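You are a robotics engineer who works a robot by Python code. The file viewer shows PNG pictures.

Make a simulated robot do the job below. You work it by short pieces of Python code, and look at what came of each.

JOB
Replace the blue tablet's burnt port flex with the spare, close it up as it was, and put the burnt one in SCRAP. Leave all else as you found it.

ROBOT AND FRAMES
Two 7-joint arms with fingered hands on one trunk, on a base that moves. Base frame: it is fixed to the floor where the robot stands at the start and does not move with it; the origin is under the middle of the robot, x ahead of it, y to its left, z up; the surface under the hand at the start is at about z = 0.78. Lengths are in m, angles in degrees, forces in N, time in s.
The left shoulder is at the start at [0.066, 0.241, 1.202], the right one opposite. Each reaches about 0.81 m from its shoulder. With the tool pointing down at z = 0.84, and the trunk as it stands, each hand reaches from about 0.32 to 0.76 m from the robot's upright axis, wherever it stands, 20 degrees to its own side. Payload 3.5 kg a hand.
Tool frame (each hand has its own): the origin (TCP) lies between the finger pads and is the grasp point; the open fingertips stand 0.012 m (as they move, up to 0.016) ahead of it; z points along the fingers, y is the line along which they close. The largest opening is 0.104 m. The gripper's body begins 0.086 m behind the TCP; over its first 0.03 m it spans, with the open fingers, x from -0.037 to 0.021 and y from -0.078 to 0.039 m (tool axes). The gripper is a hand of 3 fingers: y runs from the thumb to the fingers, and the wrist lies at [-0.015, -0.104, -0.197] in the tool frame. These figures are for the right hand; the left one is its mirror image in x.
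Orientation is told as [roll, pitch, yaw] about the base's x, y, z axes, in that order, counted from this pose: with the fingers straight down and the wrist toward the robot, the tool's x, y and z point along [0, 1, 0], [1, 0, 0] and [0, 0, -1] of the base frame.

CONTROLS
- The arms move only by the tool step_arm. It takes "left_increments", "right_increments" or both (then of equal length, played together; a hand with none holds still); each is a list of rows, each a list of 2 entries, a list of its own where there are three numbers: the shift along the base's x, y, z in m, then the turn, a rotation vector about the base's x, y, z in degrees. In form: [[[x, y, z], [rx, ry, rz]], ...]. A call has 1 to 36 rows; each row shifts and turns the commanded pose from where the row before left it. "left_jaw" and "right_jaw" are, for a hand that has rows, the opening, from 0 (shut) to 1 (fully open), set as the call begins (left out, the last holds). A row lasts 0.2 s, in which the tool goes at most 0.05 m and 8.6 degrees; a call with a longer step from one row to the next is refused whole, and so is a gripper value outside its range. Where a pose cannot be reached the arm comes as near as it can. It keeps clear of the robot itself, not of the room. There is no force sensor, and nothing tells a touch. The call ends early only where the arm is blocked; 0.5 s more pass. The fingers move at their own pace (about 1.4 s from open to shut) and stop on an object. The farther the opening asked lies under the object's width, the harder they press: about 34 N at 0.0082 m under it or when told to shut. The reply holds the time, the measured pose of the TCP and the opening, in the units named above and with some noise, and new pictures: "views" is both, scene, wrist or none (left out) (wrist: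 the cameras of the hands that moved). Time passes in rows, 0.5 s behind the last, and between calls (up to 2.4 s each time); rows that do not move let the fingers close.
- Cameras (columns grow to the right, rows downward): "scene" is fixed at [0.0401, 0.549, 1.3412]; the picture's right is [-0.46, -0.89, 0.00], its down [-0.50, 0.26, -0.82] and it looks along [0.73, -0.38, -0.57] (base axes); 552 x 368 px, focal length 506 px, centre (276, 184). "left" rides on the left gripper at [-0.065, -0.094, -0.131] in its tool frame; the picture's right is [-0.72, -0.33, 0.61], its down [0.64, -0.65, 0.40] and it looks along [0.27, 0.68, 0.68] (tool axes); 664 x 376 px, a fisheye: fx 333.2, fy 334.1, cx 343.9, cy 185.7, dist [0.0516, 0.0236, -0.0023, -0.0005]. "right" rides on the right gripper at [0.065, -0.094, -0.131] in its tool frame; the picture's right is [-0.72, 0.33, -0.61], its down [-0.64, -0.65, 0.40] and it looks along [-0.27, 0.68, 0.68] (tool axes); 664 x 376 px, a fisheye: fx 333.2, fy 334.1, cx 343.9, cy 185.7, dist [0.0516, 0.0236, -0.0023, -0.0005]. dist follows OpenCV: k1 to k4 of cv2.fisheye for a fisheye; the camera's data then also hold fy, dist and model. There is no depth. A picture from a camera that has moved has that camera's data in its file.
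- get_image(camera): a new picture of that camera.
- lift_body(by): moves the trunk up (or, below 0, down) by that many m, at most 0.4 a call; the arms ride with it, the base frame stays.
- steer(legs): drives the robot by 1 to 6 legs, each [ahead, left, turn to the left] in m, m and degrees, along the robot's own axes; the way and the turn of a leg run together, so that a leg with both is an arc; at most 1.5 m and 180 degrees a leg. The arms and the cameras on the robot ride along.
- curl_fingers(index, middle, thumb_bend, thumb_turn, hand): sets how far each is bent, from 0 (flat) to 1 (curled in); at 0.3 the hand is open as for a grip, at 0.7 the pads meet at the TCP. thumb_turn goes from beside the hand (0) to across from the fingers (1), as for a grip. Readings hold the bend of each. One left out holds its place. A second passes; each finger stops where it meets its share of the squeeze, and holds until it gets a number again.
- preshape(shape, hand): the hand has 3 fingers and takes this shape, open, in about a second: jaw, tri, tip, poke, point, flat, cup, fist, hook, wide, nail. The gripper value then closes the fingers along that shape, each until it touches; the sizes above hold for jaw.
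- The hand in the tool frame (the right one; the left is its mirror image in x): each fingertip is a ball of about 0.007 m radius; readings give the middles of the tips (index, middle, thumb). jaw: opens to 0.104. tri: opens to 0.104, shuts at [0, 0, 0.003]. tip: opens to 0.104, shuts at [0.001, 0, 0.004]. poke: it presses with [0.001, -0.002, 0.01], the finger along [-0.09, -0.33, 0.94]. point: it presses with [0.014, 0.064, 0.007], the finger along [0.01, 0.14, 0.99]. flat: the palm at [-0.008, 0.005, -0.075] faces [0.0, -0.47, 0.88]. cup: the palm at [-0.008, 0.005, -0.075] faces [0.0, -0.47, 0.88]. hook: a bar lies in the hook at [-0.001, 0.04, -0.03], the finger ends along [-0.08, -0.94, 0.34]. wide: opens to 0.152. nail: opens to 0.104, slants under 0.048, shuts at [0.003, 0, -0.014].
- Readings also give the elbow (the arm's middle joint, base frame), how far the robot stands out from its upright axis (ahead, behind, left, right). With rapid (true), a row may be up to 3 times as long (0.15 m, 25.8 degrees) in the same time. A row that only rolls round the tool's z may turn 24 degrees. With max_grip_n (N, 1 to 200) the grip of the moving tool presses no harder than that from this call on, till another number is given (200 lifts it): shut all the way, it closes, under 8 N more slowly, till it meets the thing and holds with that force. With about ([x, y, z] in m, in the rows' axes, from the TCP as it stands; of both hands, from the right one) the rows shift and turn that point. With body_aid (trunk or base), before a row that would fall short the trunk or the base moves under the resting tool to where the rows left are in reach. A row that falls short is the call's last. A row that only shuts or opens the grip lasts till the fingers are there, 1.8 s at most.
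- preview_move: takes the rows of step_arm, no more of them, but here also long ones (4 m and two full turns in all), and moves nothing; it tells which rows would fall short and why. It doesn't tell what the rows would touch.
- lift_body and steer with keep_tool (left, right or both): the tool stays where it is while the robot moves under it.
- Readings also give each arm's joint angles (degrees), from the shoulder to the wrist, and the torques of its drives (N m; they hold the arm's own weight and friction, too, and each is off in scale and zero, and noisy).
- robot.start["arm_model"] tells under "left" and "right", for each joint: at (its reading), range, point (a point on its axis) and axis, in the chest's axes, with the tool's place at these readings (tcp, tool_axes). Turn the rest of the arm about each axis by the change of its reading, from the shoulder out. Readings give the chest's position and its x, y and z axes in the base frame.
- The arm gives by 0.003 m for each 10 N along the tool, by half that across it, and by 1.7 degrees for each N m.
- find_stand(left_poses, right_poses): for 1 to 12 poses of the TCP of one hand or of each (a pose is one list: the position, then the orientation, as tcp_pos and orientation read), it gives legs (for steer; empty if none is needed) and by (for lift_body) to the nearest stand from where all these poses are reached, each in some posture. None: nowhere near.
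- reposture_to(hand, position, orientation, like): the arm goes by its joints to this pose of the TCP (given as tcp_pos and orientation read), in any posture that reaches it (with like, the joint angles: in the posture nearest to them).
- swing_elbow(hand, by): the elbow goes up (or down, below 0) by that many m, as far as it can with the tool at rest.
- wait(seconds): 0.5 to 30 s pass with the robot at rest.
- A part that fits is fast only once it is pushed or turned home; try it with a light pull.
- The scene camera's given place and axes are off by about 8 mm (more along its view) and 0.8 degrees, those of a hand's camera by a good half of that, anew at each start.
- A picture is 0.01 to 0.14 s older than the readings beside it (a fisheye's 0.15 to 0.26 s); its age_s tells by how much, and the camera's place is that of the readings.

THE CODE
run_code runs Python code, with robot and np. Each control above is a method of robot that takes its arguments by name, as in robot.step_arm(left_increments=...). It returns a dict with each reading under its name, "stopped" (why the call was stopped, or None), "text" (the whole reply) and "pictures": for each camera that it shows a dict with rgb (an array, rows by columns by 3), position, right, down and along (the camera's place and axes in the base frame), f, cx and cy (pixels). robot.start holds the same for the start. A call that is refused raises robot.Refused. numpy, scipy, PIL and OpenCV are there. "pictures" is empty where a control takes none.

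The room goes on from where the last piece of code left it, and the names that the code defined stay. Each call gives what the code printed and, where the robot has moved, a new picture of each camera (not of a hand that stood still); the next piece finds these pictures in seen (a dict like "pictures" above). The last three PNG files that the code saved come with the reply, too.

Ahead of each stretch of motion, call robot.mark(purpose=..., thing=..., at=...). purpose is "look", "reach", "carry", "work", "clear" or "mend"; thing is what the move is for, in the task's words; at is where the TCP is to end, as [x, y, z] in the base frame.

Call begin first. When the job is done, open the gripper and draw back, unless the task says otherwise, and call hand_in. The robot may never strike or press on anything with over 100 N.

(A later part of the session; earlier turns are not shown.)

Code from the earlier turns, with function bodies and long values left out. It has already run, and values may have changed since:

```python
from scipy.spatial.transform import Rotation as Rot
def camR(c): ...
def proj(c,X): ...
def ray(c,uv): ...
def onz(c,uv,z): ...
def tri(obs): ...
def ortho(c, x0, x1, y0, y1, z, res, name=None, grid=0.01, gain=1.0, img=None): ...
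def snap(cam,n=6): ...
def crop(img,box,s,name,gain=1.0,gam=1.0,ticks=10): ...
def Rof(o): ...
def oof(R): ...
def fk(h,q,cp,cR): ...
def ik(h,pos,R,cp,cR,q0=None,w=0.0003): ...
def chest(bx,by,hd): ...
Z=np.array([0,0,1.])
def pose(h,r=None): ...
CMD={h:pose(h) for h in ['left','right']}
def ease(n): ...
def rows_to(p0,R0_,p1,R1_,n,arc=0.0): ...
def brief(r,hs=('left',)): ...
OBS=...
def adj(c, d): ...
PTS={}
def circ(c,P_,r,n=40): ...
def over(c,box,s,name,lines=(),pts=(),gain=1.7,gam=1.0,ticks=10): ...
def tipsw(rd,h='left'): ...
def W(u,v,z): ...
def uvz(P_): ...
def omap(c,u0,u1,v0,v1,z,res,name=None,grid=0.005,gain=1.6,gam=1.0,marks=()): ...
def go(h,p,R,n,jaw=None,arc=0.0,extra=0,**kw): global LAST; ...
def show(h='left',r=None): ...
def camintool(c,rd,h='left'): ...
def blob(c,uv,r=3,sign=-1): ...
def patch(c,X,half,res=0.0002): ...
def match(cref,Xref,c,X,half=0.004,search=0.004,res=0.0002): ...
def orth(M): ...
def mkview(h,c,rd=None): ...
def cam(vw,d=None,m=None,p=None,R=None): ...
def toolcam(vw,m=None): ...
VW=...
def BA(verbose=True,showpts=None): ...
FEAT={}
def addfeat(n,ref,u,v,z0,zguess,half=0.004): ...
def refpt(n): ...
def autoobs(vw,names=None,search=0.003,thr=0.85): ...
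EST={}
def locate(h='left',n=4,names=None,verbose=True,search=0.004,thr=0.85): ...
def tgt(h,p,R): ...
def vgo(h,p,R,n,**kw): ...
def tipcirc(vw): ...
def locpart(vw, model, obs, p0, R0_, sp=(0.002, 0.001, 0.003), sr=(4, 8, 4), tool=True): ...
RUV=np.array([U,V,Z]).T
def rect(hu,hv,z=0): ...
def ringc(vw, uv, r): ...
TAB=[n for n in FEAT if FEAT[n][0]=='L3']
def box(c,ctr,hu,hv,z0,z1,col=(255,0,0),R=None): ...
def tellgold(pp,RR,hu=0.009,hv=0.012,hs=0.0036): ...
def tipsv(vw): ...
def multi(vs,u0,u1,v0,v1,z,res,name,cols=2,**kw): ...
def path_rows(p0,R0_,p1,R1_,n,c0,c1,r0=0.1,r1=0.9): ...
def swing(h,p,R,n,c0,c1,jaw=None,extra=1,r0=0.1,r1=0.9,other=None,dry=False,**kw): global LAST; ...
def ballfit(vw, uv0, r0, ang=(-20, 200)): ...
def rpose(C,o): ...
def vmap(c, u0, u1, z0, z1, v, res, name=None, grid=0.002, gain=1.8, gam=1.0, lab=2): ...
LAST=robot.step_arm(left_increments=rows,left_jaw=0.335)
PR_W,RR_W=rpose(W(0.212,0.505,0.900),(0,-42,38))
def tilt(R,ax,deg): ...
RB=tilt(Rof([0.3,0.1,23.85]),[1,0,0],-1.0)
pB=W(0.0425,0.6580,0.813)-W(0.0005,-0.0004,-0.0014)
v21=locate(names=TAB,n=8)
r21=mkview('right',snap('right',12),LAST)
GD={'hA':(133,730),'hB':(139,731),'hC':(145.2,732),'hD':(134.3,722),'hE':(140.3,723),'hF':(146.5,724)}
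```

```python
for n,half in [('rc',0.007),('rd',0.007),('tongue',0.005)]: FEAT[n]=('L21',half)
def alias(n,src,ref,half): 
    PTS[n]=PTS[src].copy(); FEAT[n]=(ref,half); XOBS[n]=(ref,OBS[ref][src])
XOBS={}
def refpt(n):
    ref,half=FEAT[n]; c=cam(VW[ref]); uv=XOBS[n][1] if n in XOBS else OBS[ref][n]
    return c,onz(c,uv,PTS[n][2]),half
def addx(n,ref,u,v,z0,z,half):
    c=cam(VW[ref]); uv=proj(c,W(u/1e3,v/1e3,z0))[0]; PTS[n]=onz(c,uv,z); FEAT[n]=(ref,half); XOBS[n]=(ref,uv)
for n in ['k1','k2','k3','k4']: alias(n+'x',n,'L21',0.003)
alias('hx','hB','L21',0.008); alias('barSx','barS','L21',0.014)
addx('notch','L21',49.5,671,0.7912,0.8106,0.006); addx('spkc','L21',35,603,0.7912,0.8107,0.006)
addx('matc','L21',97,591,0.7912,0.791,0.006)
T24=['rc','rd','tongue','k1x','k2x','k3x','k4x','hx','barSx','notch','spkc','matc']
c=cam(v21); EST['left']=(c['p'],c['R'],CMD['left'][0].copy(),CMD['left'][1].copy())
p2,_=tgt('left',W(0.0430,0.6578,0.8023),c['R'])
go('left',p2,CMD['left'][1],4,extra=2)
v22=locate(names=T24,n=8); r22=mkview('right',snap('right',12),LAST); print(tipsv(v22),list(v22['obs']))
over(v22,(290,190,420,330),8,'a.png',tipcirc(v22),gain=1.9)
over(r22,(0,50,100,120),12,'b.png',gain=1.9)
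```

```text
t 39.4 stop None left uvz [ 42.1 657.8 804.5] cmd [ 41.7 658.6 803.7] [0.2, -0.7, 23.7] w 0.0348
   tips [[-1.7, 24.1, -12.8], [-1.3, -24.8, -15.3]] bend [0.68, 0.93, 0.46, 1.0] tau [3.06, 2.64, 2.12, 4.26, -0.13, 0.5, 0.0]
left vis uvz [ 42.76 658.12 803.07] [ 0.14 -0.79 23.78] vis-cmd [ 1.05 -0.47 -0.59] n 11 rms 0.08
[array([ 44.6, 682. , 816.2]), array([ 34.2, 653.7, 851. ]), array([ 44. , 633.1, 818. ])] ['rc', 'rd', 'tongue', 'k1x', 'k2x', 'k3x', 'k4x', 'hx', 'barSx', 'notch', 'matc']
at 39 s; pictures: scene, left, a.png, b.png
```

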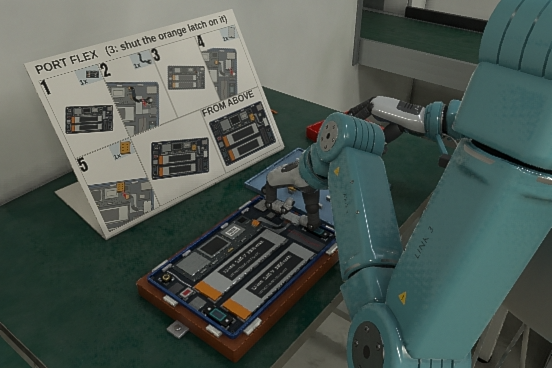

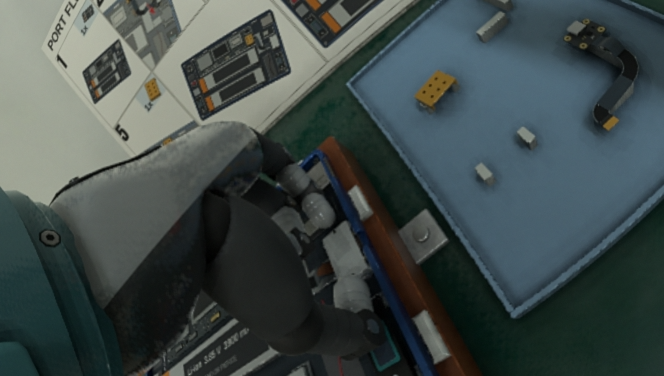

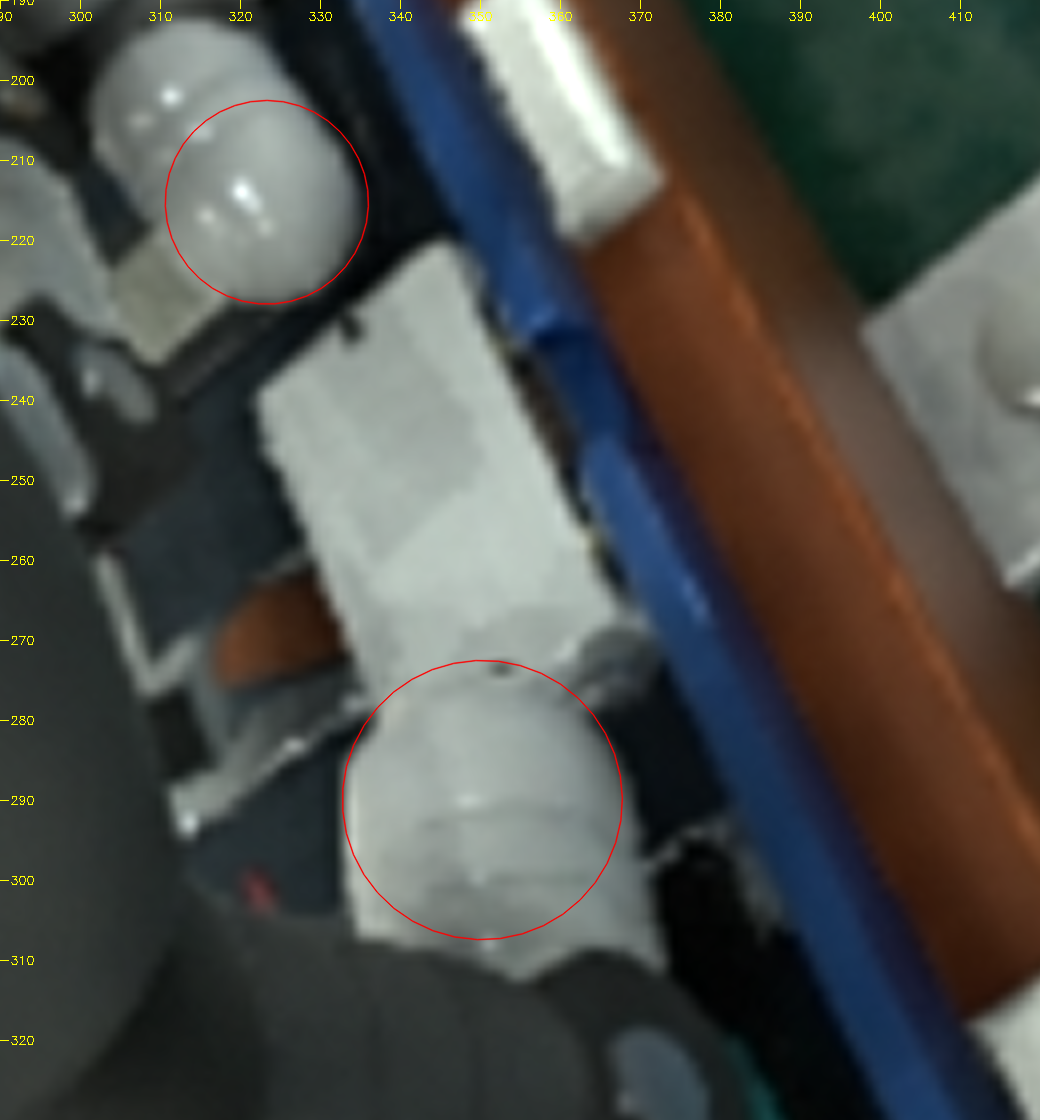

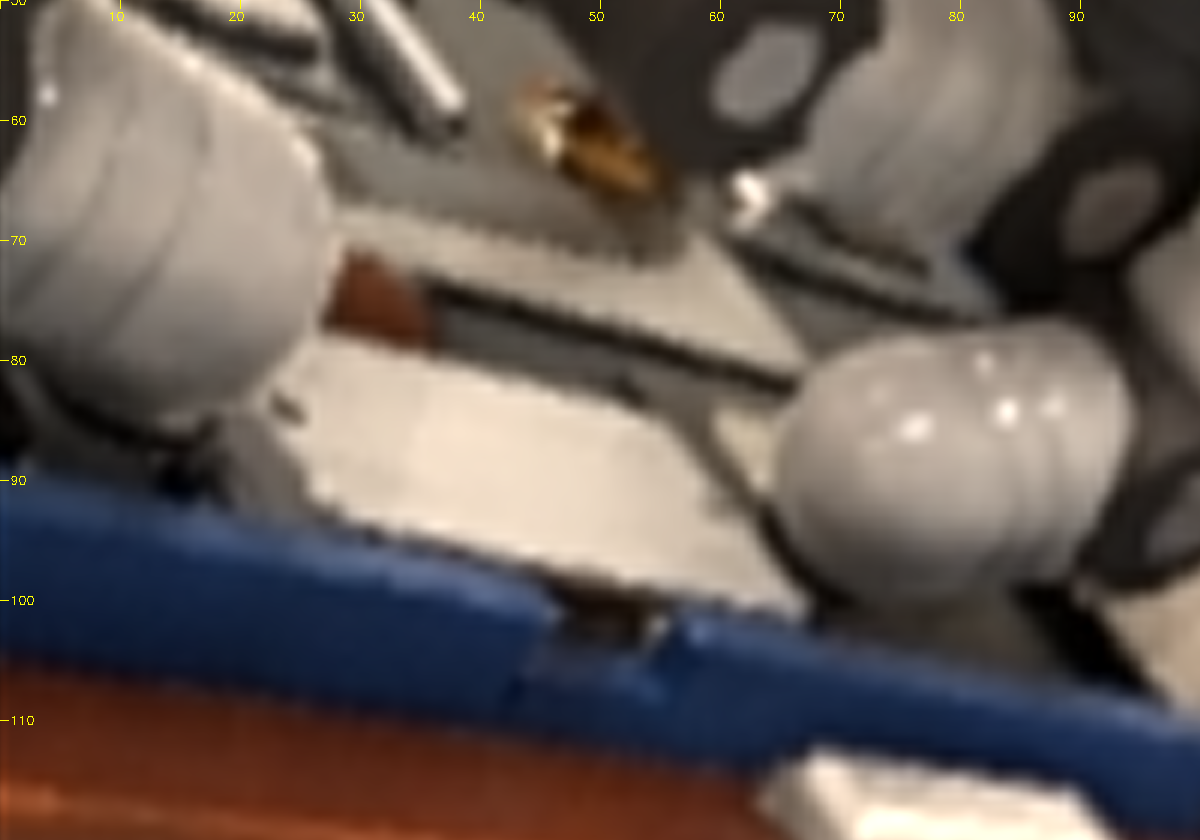

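```python
go('left',CMD['left'][0]-0.001*Z,CMD['left'][1],1)
robot.mark(purpose="work",thing="silver port bracket of the blue tablet",at=CMD['left'][0].tolist())
go('left',CMD['left'][0],CMD['left'][1],1,jaw=0.0,extra=1,max_grip_n=10)
LAST=robot.wait(seconds=0.5); show()
v23=locate(names=T24,n=8); r23=mkview('right',snap('right',12),LAST); print(tipsv(v23))
over(v23,(290,190,420,330),8,'a.png',tipcirc(v23),gain=1.9)
over(r23,(0,50,100,120),12,'b.png',gain=1.9)
```

```text
t 39.7 stop None left uvz [ 42.2 657.9 804.4] cmd [ 41.7 658.6 802.7] [0.1, -0.7, 23.7] w 0.0351
   tips [[-1.7, 24.1, -12.8], [-1.3, -24.8, -15.3]] bend [0.68, 0.93, 0.46, 1.0] tau [2.38, 2.61, 1.83, 3.41, -0.24, 0.65, 0.03]
t 40.9 stop None left uvz [ 42.1 657.8 804.2] cmd [ 41.7 658.6 802.7] [0.1, -0.7, 23.7] w 0.0275
   tips [[-1.7, 20.4, -13.3], [-1.4, -21.3, -15.5]] bend [0.71, 0.96, 0.5, 1.0] tau [2.37, 2.74, 1.87, 3.7, 0.04, 0.16, -0.02]
t 41.4 stop None left uvz [ 42.4 657.8 804.7] cmd [ 41.7 658.6 802.7] [0.1, -0.8, 23.6] w 0.0261
   tips [[-2.0, 20.1, -12.6], [-1.4, -21.3, -15.5]] bend [0.71, 0.99, 0.5, 1.0] tau [1.83, 2.94, 1.7, 3.19, -0.07, 0.31, -0.01]
left vis uvz [ 43.   658.13 803.48] [ 0.15 -0.84 23.74] vis-cmd [ 1.29 -0.46  0.82] n 11 rms 0.14
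[array([ 45.1, 678. , 816.4]), array([ 35. , 654. , 860.2]), array([ 44.3, 636.6, 818.7])]
at 41 s; pictures: scene, left, a.png, b.png
```

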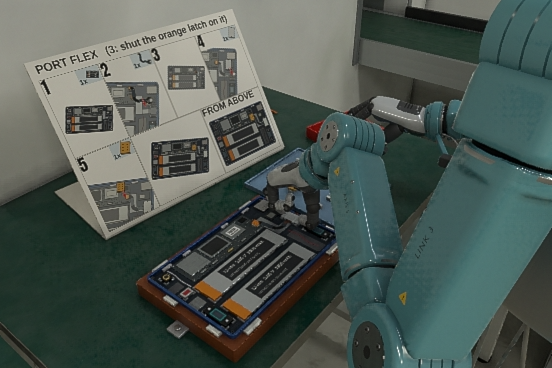

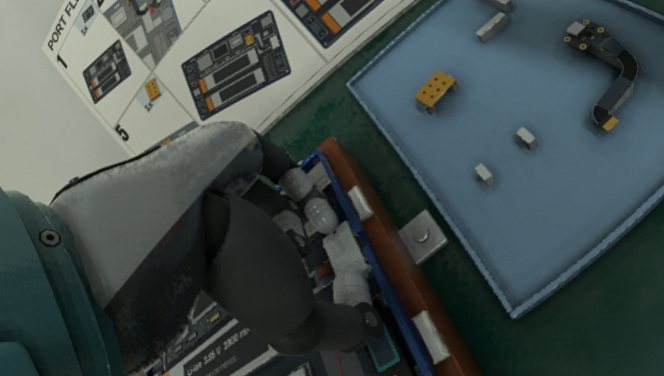

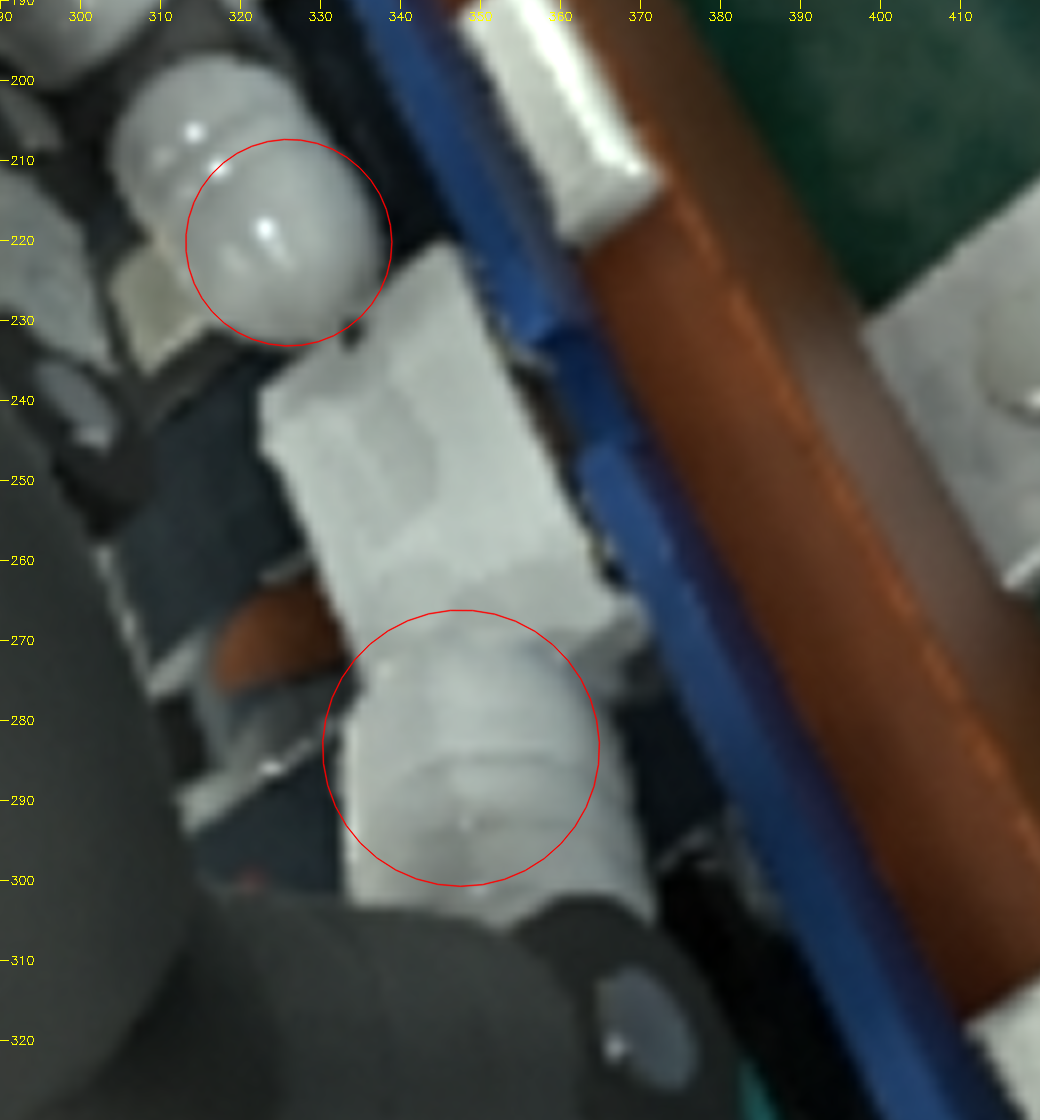

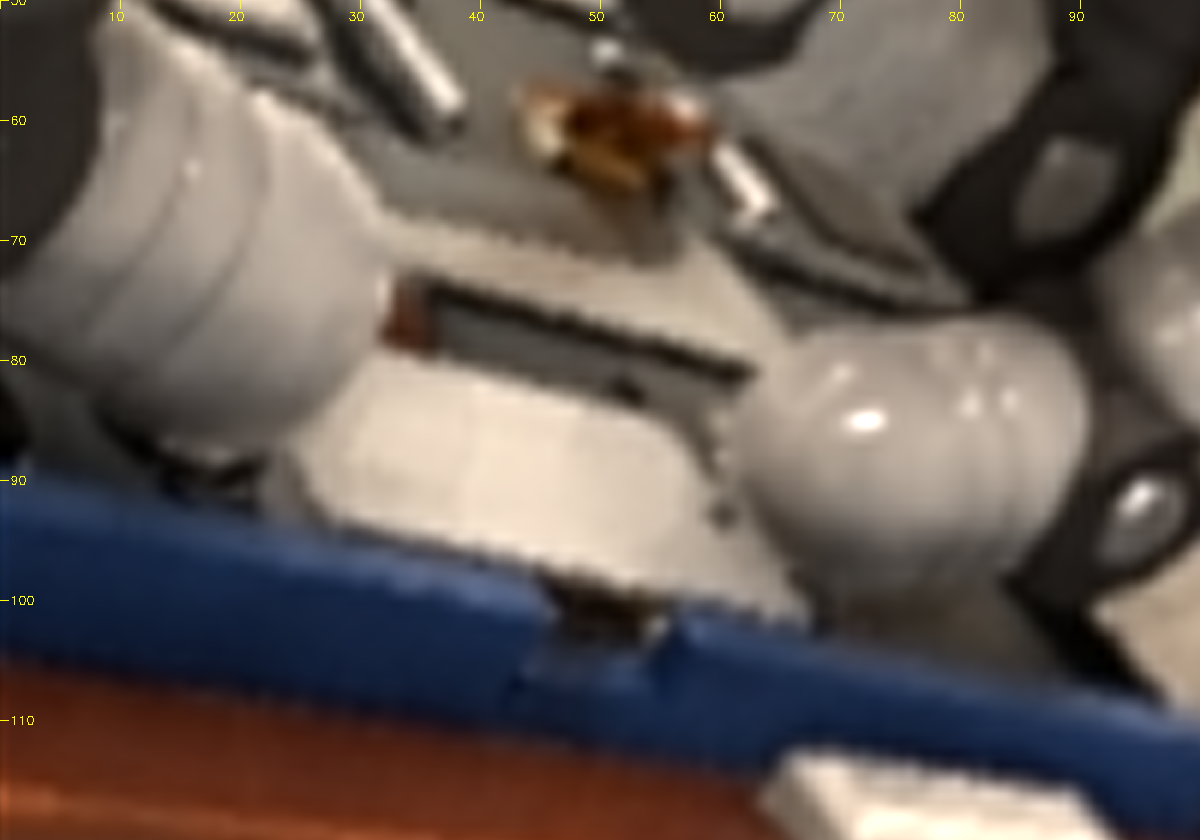

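```python
BR_GRIP=v23
robot.mark(purpose="work",thing="silver port bracket of the blue tablet",at=(CMD['left'][0]+0.018*Z).tolist())
go('left',CMD['left'][0]+0.018*Z,CMD['left'][1],6,extra=2)
v24=locate(names=T24,n=8); r24=mkview('right',snap('right',12),LAST); print(tipsv(v24))
over(v24,(290,190,420,330),8,'a.png',tipcirc(v24),gain=1.9)
over(r24,(0,30,110,120),11,'b.png',gain=1.9)
```

```text
t 43.1 stop None left uvz [ 42.  658.2 820. ] cmd [ 41.7 658.6 820.7] [0.2, -0.7, 23.7] w 0.0259
   tips [[-2.0, 20.1, -12.6], [-1.4, -21.3, -15.5]] bend [0.71, 1.0, 0.5, 1.0] tau [3.56, 2.61, 1.95, 3.94, -0.29, 0.65, 0.04]
left vis uvz [ 42.77 657.89 819.68] [ 0.1  -0.8  23.73] vis-cmd [ 1.07 -0.7  -0.98] n 10 rms 0.09
[array([ 44.9, 677.8, 832.6]), array([ 35.2, 655.6, 877.2]), array([ 44.1, 636.4, 834.9])]
at 43 s; pictures: scene, left, a.png, b.png
```

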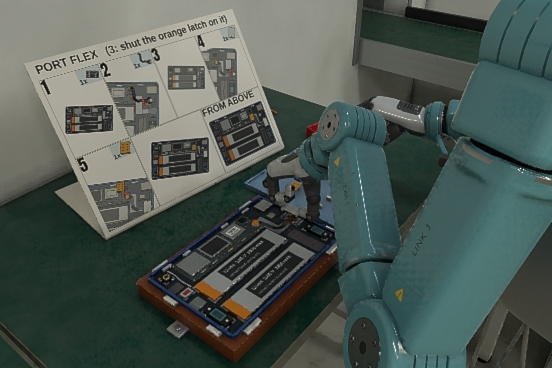

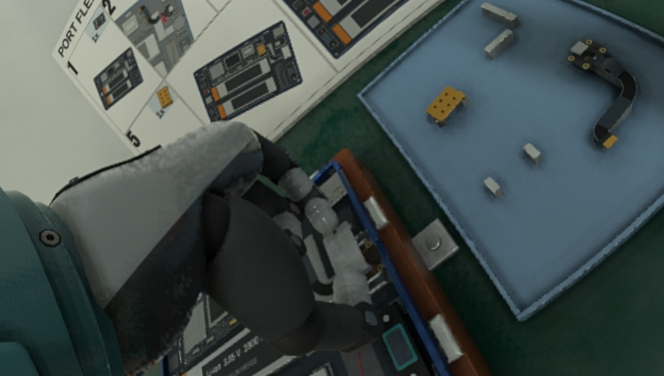

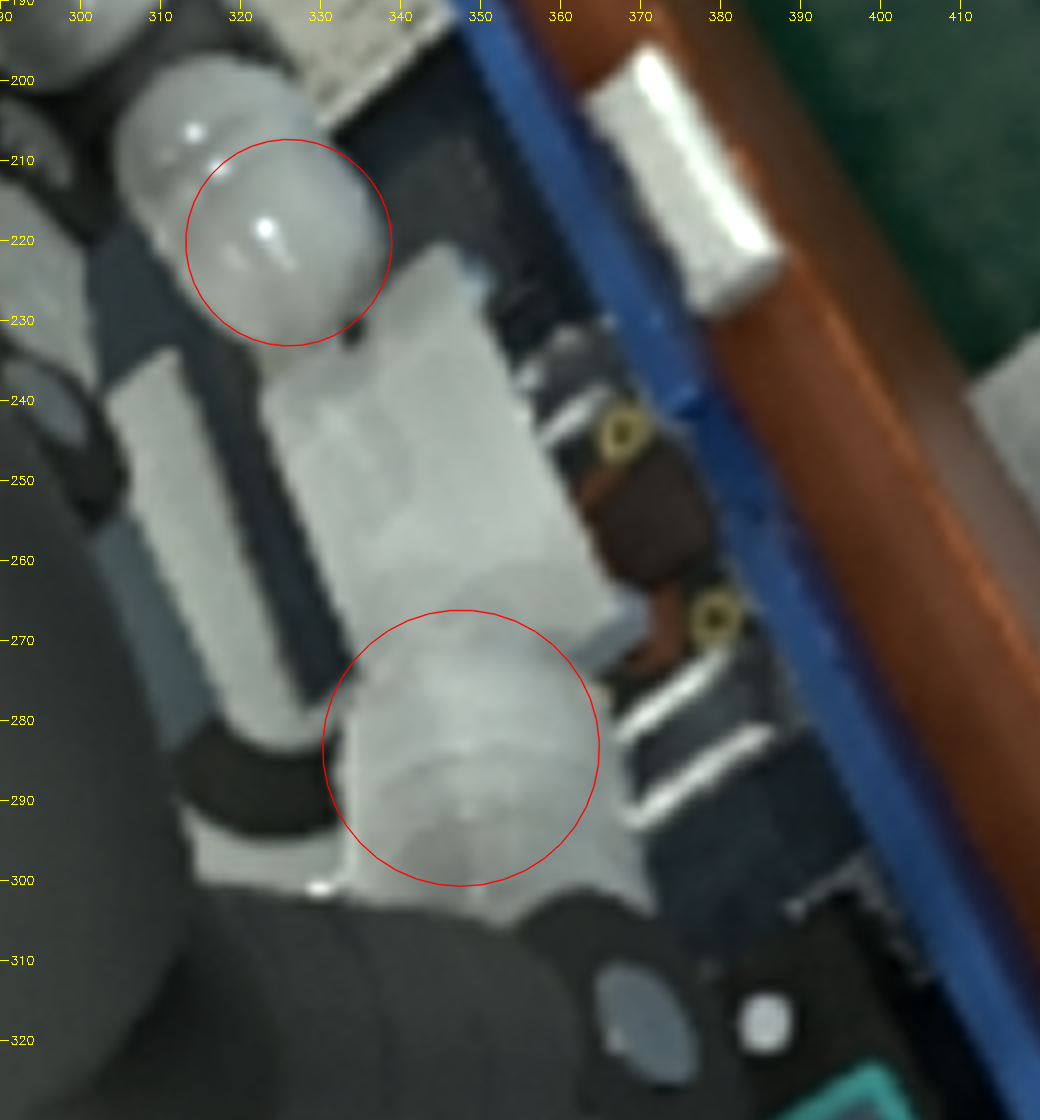

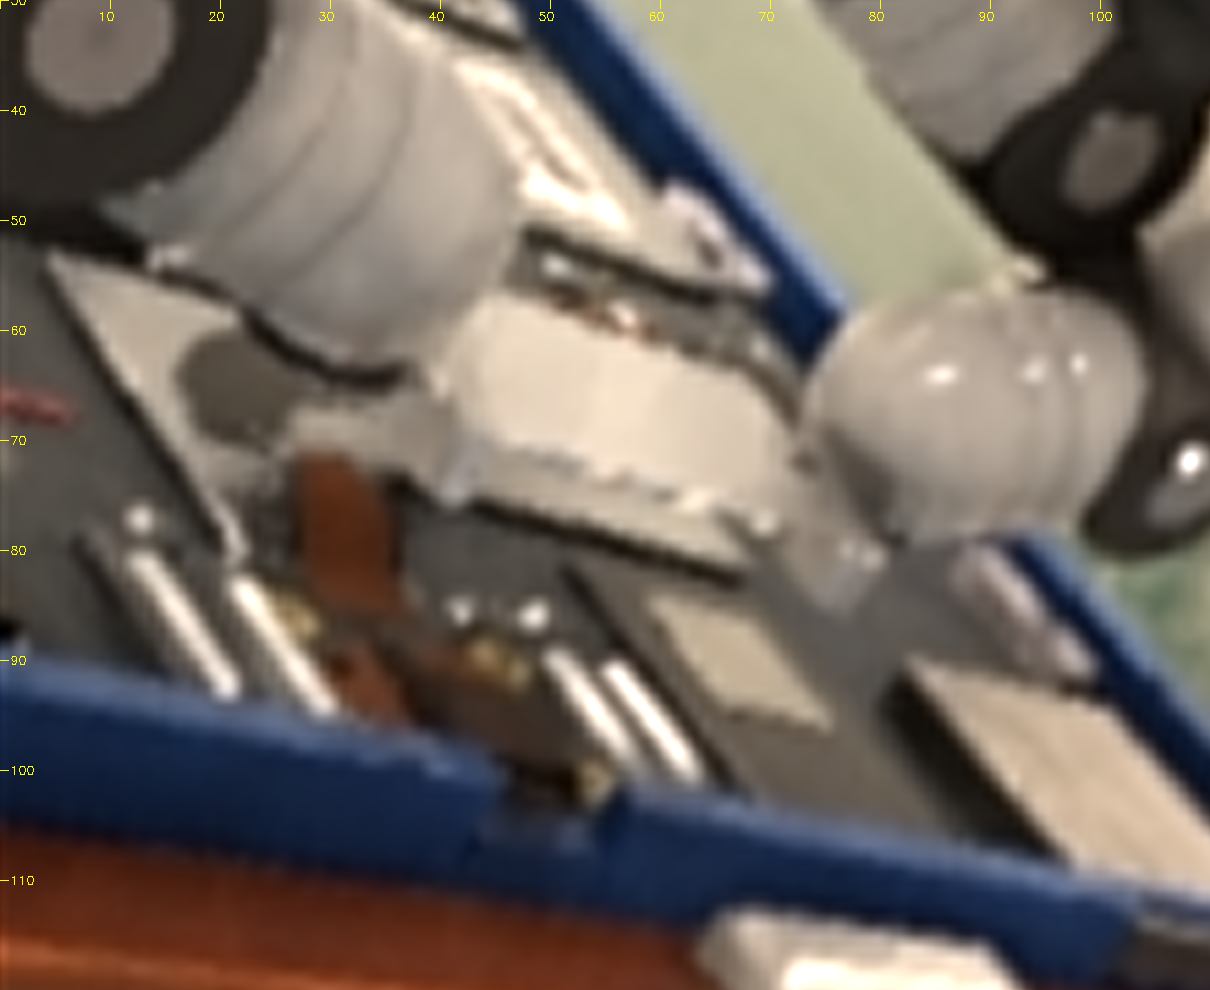

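```python
c23=cam(v23); BR_HOME=W(0.0446,0.6577,0.8117)
pb_t=c23['R'].T@(BR_HOME-c23['p']); Rb_t=c23['R'].T@RUV; print(pb_t)
def Rz(a): return Rot.from_euler('z',a,degrees=True).as_matrix()
def handfor(ppart,Rpart,pt,Rt):
    R=Rpart@Rt.T; return ppart-R@pt,R
ph,Rh=handfor(W(0.1391,0.6552,0.7957+0.008),Rz(-90)@RUV,pb_t,Rb_t); print(uvz(ph),oof(Rh))
pc=ph-W(0.0005,-0.0004,-0.0012); Rc_=Rz(0.05)@Rh
swing('left',pc,Rc_,15,0.02*Z,0.04*Z+W(-0.005,0,0),r0=0.03,r1=0.95,dry=True)
robot.mark(purpose="carry",thing="silver port bracket, to its rests on the mat",at=(ph-0.008*Z).tolist())
swing('left',pc,Rc_,15,0.02*Z,0.04*Z+W(-0.005,0,0),r0=0.03,r1=0.95,extra=2)
v25=locate(names=TAB+T24,n=8); r25=mkview('right',snap('right',12),LAST); print(list(v25['obs']))
over(v25,(290,190,420,330),8,'a.png',tipcirc(v25)+box(cam(v25),PTS['rc'],0.0024,0.005,0.7912,0.7845)+box(cam(v25),PTS['rd'],0.0024,0.005,0.7912,0.7845),gain=1.7)
over(r25,(55,150,185,275),9,'b.png',box(cam(r25),PTS['rc'],0.0024,0.005,0.7912,0.7845)+box(cam(r25),PTS['rd'],0.0024,0.005,0.7912,0.7845),gain=1.7)
```

```text
[-0.0016 -0.0003 -0.0082]
[0.1395 0.6568 0.7955] [  0.1451  -0.8419 -66.2622]
left_increments [[42, 659, 822], [43, 659, 825], [46, 659, 827], [51, 658, 830], [59, 658, 832], [70, 658, 832], [82, 658, 832], [95, 658, 830], [107, 658, 827], [118, 657, 822], [127, 657, 817], [133, 657, 811], [137, 657, 805], [138, 657, 800], [139, 657, 797], [139, 657, 797]]
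max 0.013091272838266048 7.635132734556228
every row is in reach
left fingertips at the last pose, as now bent (base frame): [[0.662, 0.121, 0.809], [0.662, 0.146, 0.853], [0.646, 0.159, 0.811]]
t 46.6 stop None left uvz [140.4 656.6 795.8] cmd [139.  657.2 796.7] [0.2, -0.9, -66.3] w 0.0259
   tips [[-2.0, 20.1, -12.6], [-1.4, -21.3, -15.5]] bend [0.71, 1.0, 0.5, 1.0] tau [5.85, 4.43, 4.69, 3.93, 0.31, 0.53, 0.09]
few marks ['tongue', 'matc']
left vis uvz [140.07 656.   795.12] [  0.17  -0.87 -66.31] vis-cmd [ 1.04 -1.2  -1.56] n 2 rms 0.00
['tongue', 'matc']
at 47 s; pictures: scene, left, a.png, b.png
```

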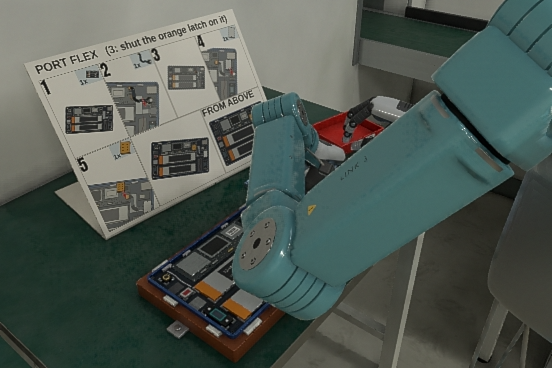

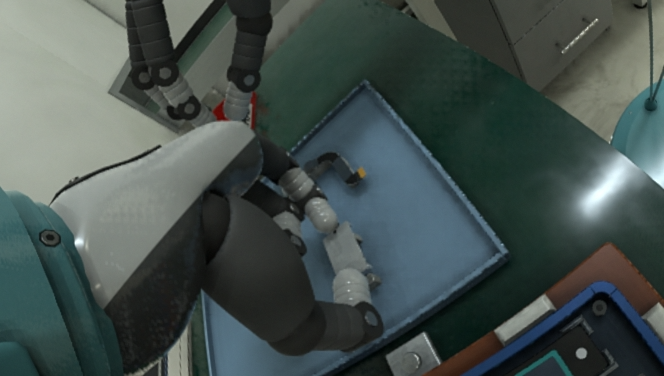

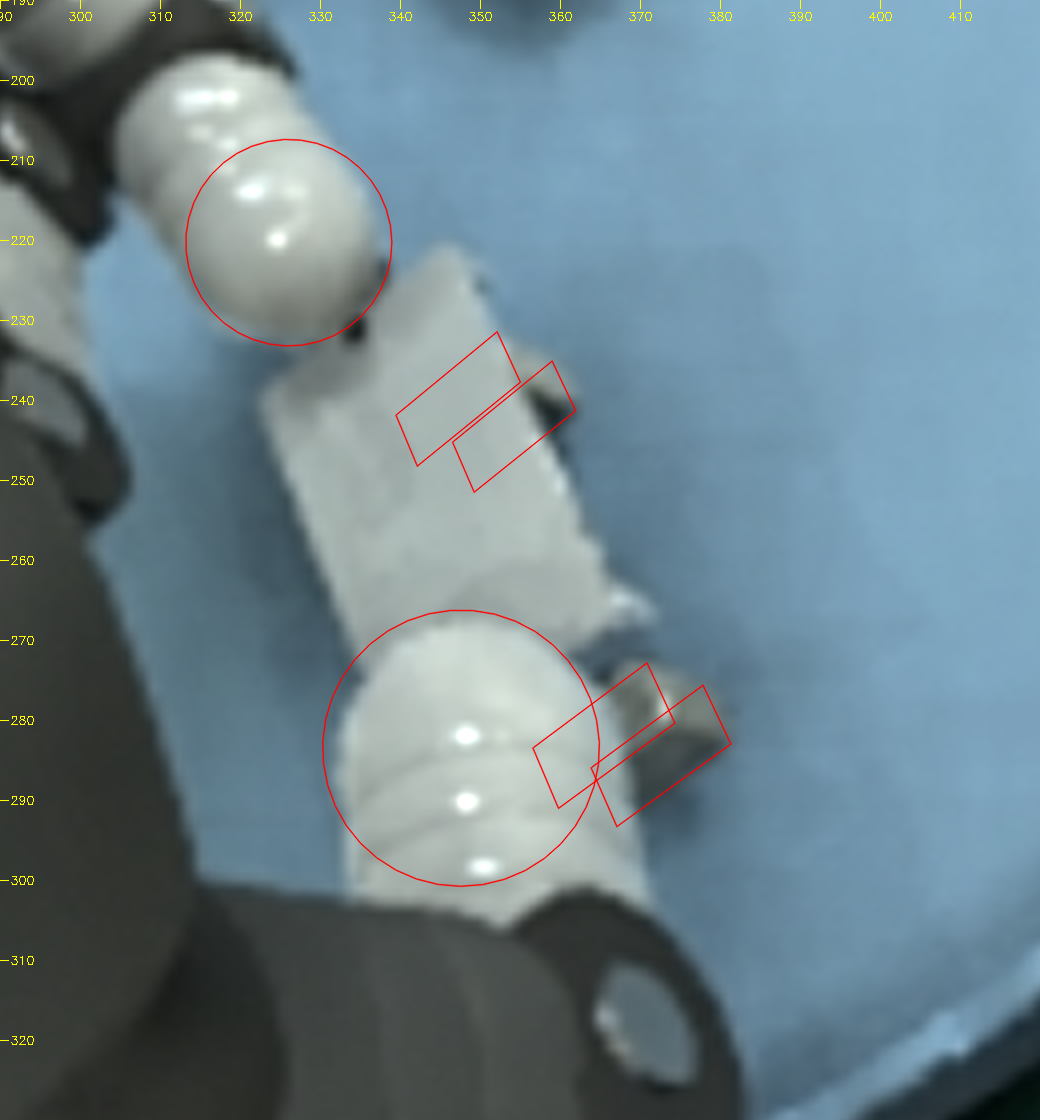

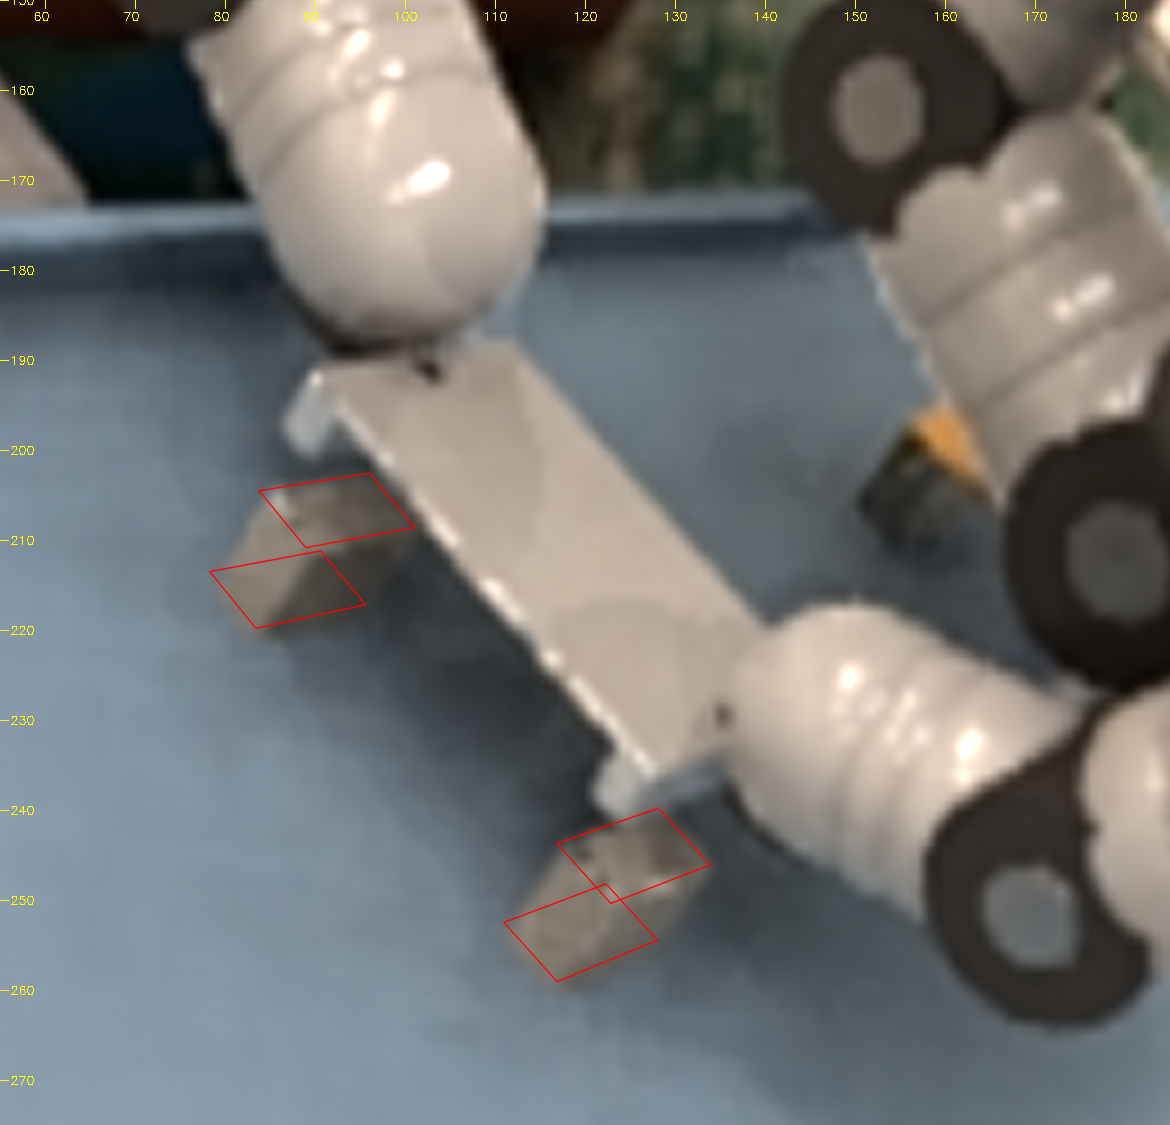

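```python
for n,half in [('tongue',0.005),('barS',0.012),('barL',0.012),('k3',0.004),('k4',0.004),('port',0.005)]: alias(n+'r',n,'R21',half)
RMAT=[n for n in FEAT if FEAT[n][0]=='R21']
r25=locate('right',names=RMAT,n=12); print(list(r25['obs']))
cr=cam(r25); cl=cam(v25)
d1=blob(r25,(135.3,229.4),2); d2=blob(r25,(102.5,191.2),2)
X,e=tri([(cr,d1),(cl,(333.6,231.3))]); print(uvz(X),e)
print('from left hand pose',uvz(cl['p']+cl['R']@pb_t))
for z in [0.8025,0.8035,0.8045]: print(z,uvz(onz(cr,d1,z)),uvz(onz(cr,d2,z)))
zt=X[2]; P1=onz(cr,(123.5,241.3),zt-0.0045); P0=onz(cr,(126.5,236),zt); print(uvz(P0),uvz(P1))
vmap(cr,0.115,0.165,0.782,0.812,uvz(P0)[1],0.00004,'a.png',grid=0.001)
```

```text
right vis uvz [239.18 667.87 866.37] [ -0.25 -42.09  38.53] vis-cmd [-1.17  0.87 -0.73] n 5 rms 0.15
['tonguer', 'barSr', 'k3r', 'k4r', 'portr']
[0.1535 0.6538 0.8037] [array([ 1.2, -0.4]), array([1.2, 0.2])]
from left hand pose [0.1396 0.6544 0.8033]
0.8025 [0.1528 0.6546 0.8025] [0.1238 0.6554 0.8025]
0.8035 [0.1534 0.653  0.8035] [0.1247 0.6538 0.8035]
0.8045 [0.154  0.6515 0.8045] [0.1257 0.6523 0.8045]
[0.1555 0.6429 0.8037] [0.1552 0.6444 0.7992]
at 47 s; pictures: a.png
```

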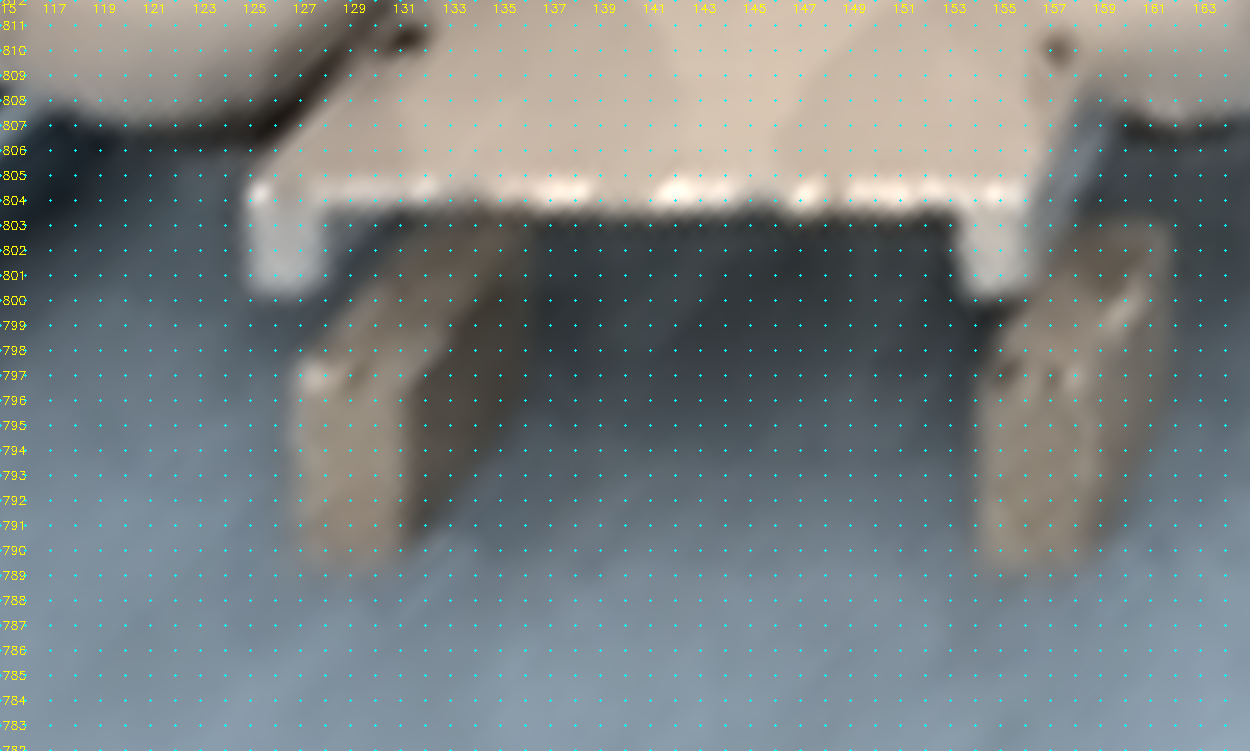

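```python
go('left',CMD['left'][0]+W(-0.0001,0.0010,-0.0077),CMD['left'][1],3,extra=2)
r26=locate('right',names=RMAT,n=12); v26=mkview('left',snap('left',6),LAST)
cr=cam(r26)
over(r26,(55,150,185,275),9,'b.png',gain=1.9)
cl=cam(v26); print('from left hand pose',uvz(cl['p']+cl['R']@pb_t))
vmap(cr,0.115,0.165,0.782,0.812,0.6462,0.00004,'a.png',grid=0.001)
```

```text
t 47.7 stop None left uvz [139.9 658.1 788.3] cmd [138.9 658.2 789. ] [0.2, -0.9, -66.3] w 0.0259
   tips [[-2.0, 20.1, -12.6], [-1.4, -21.3, -15.5]] bend [0.71, 1.0, 0.5, 1.0] tau [5.62, 4.57, 4.5, 3.95, 0.35, 0.63, 0.01]
right vis uvz [239.25 667.89 866.42] [ -0.2  -42.07  38.59] vis-cmd [-1.1   0.89 -0.68] n 5 rms 0.21
from left hand pose [0.139  0.6555 0.7963]
at 48 s; pictures: scene, left, b.png, a.png
```

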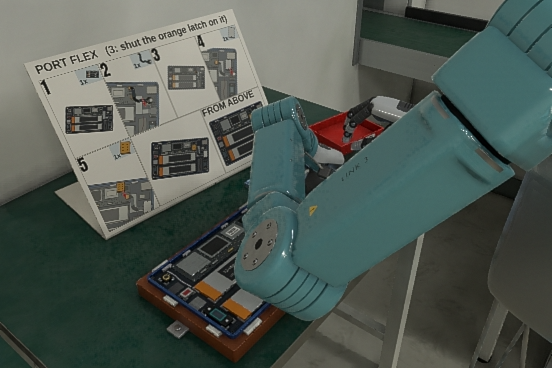

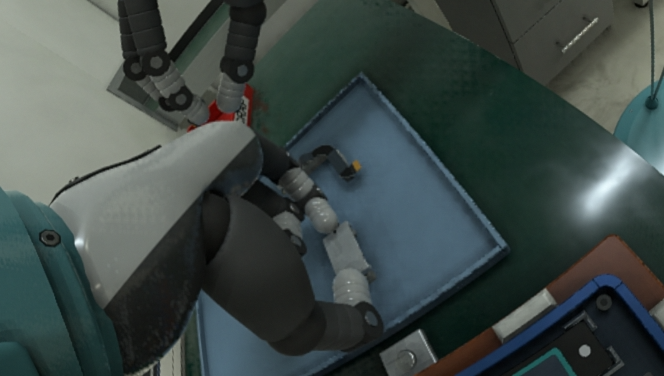

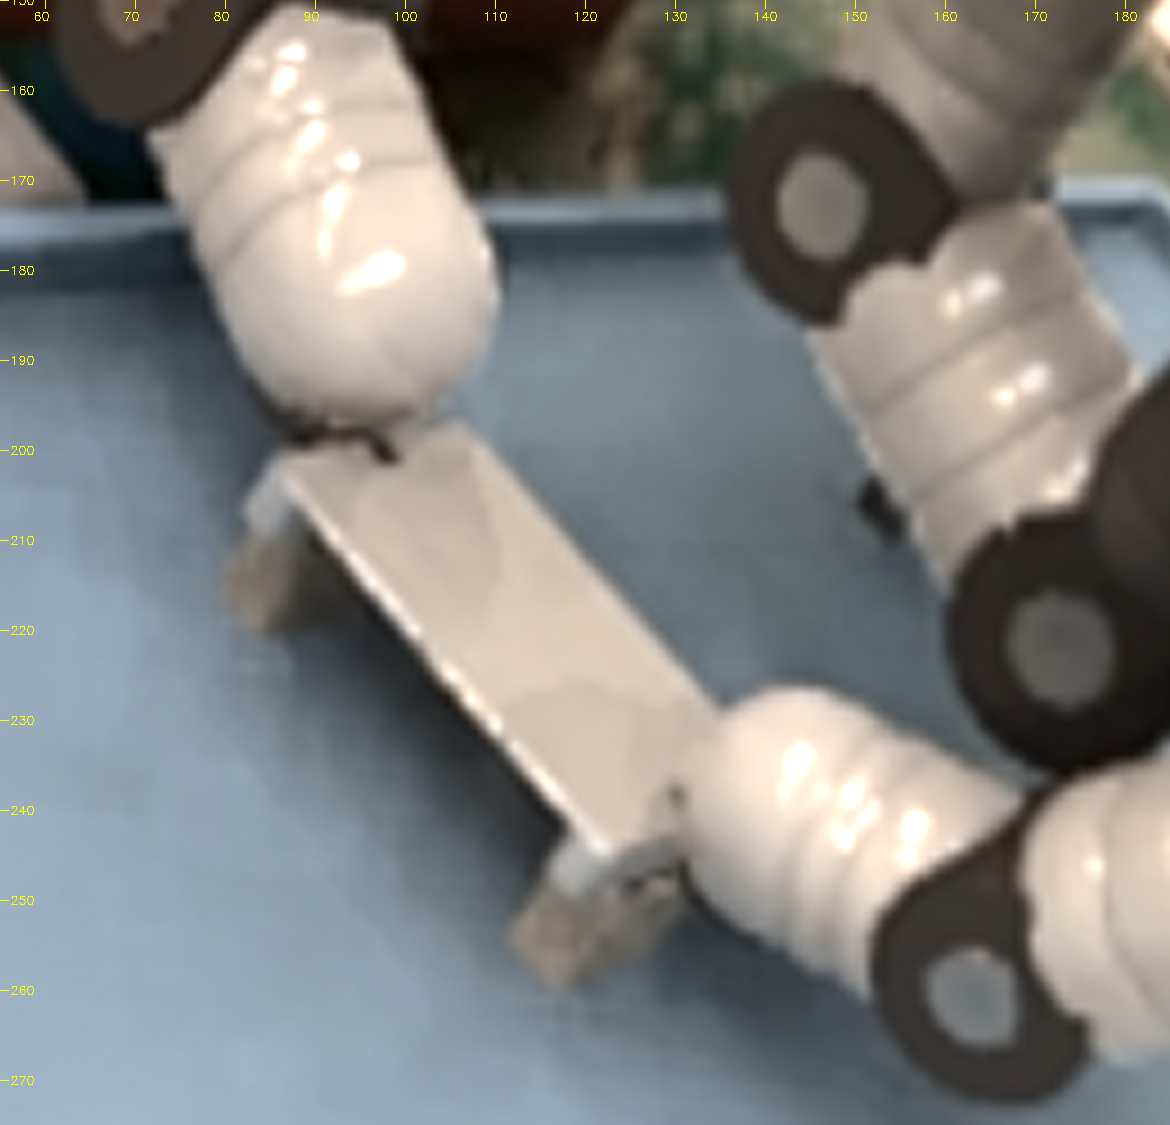

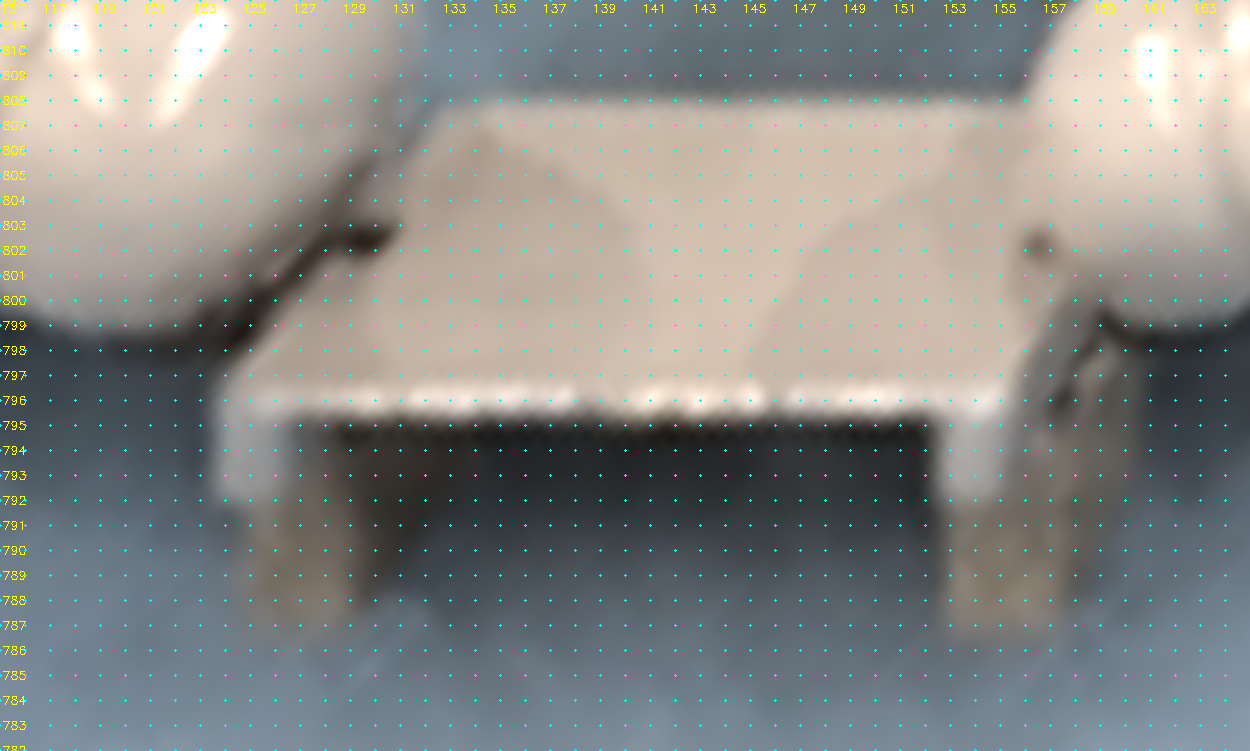

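```python
go('left',CMD['left'][0]-0.0006*Z,CMD['left'][1],1)
robot.mark(purpose="clear",thing="silver port bracket on its rests",at=CMD['left'][0].tolist())
go('left',CMD['left'][0],CMD['left'][1],1,jaw=0.345,extra=0)
r27=locate('right',names=RMAT,n=12); v27=mkview('left',snap('left',6),LAST)
cr=cam(r27)
over(r27,(55,150,185,275),9,'b.png',gain=1.9)
over(v27,(290,190,420,330),8,'a.png',gain=1.7)
```

```text
t 48.2 stop None left uvz [139.9 658.3 787.9] cmd [138.9 658.2 788.4] [0.2, -0.9, -66.3] w 0.0259
   tips [[-2.0, 20.1, -12.6], [-1.4, -21.3, -15.5]] bend [0.71, 1.0, 0.5, 1.0] tau [5.41, 4.1, 4.12, 2.98, 0.34, 0.51, -0.01]
t 49.5 stop None left uvz [140.5 657.8 787.7] cmd [138.9 658.2 788.4] [0.2, -0.9, -66.3] w 0.0349
   tips [[-1.1, 24.8, -12.8], [-1.7, -26.2, -14.9]] bend [0.66, 0.94, 0.47, 1.0] tau [6.03, 4.26, 4.6, 3.46, 0.43, 0.61, 0.02]
right vis uvz [239.11 668.46 866.06] [ -0.29 -41.93  38.41] vis-cmd [-1.23  1.46 -1.04] n 5 rms 0.23
at 50 s; pictures: scene, left, b.png, a.png
```

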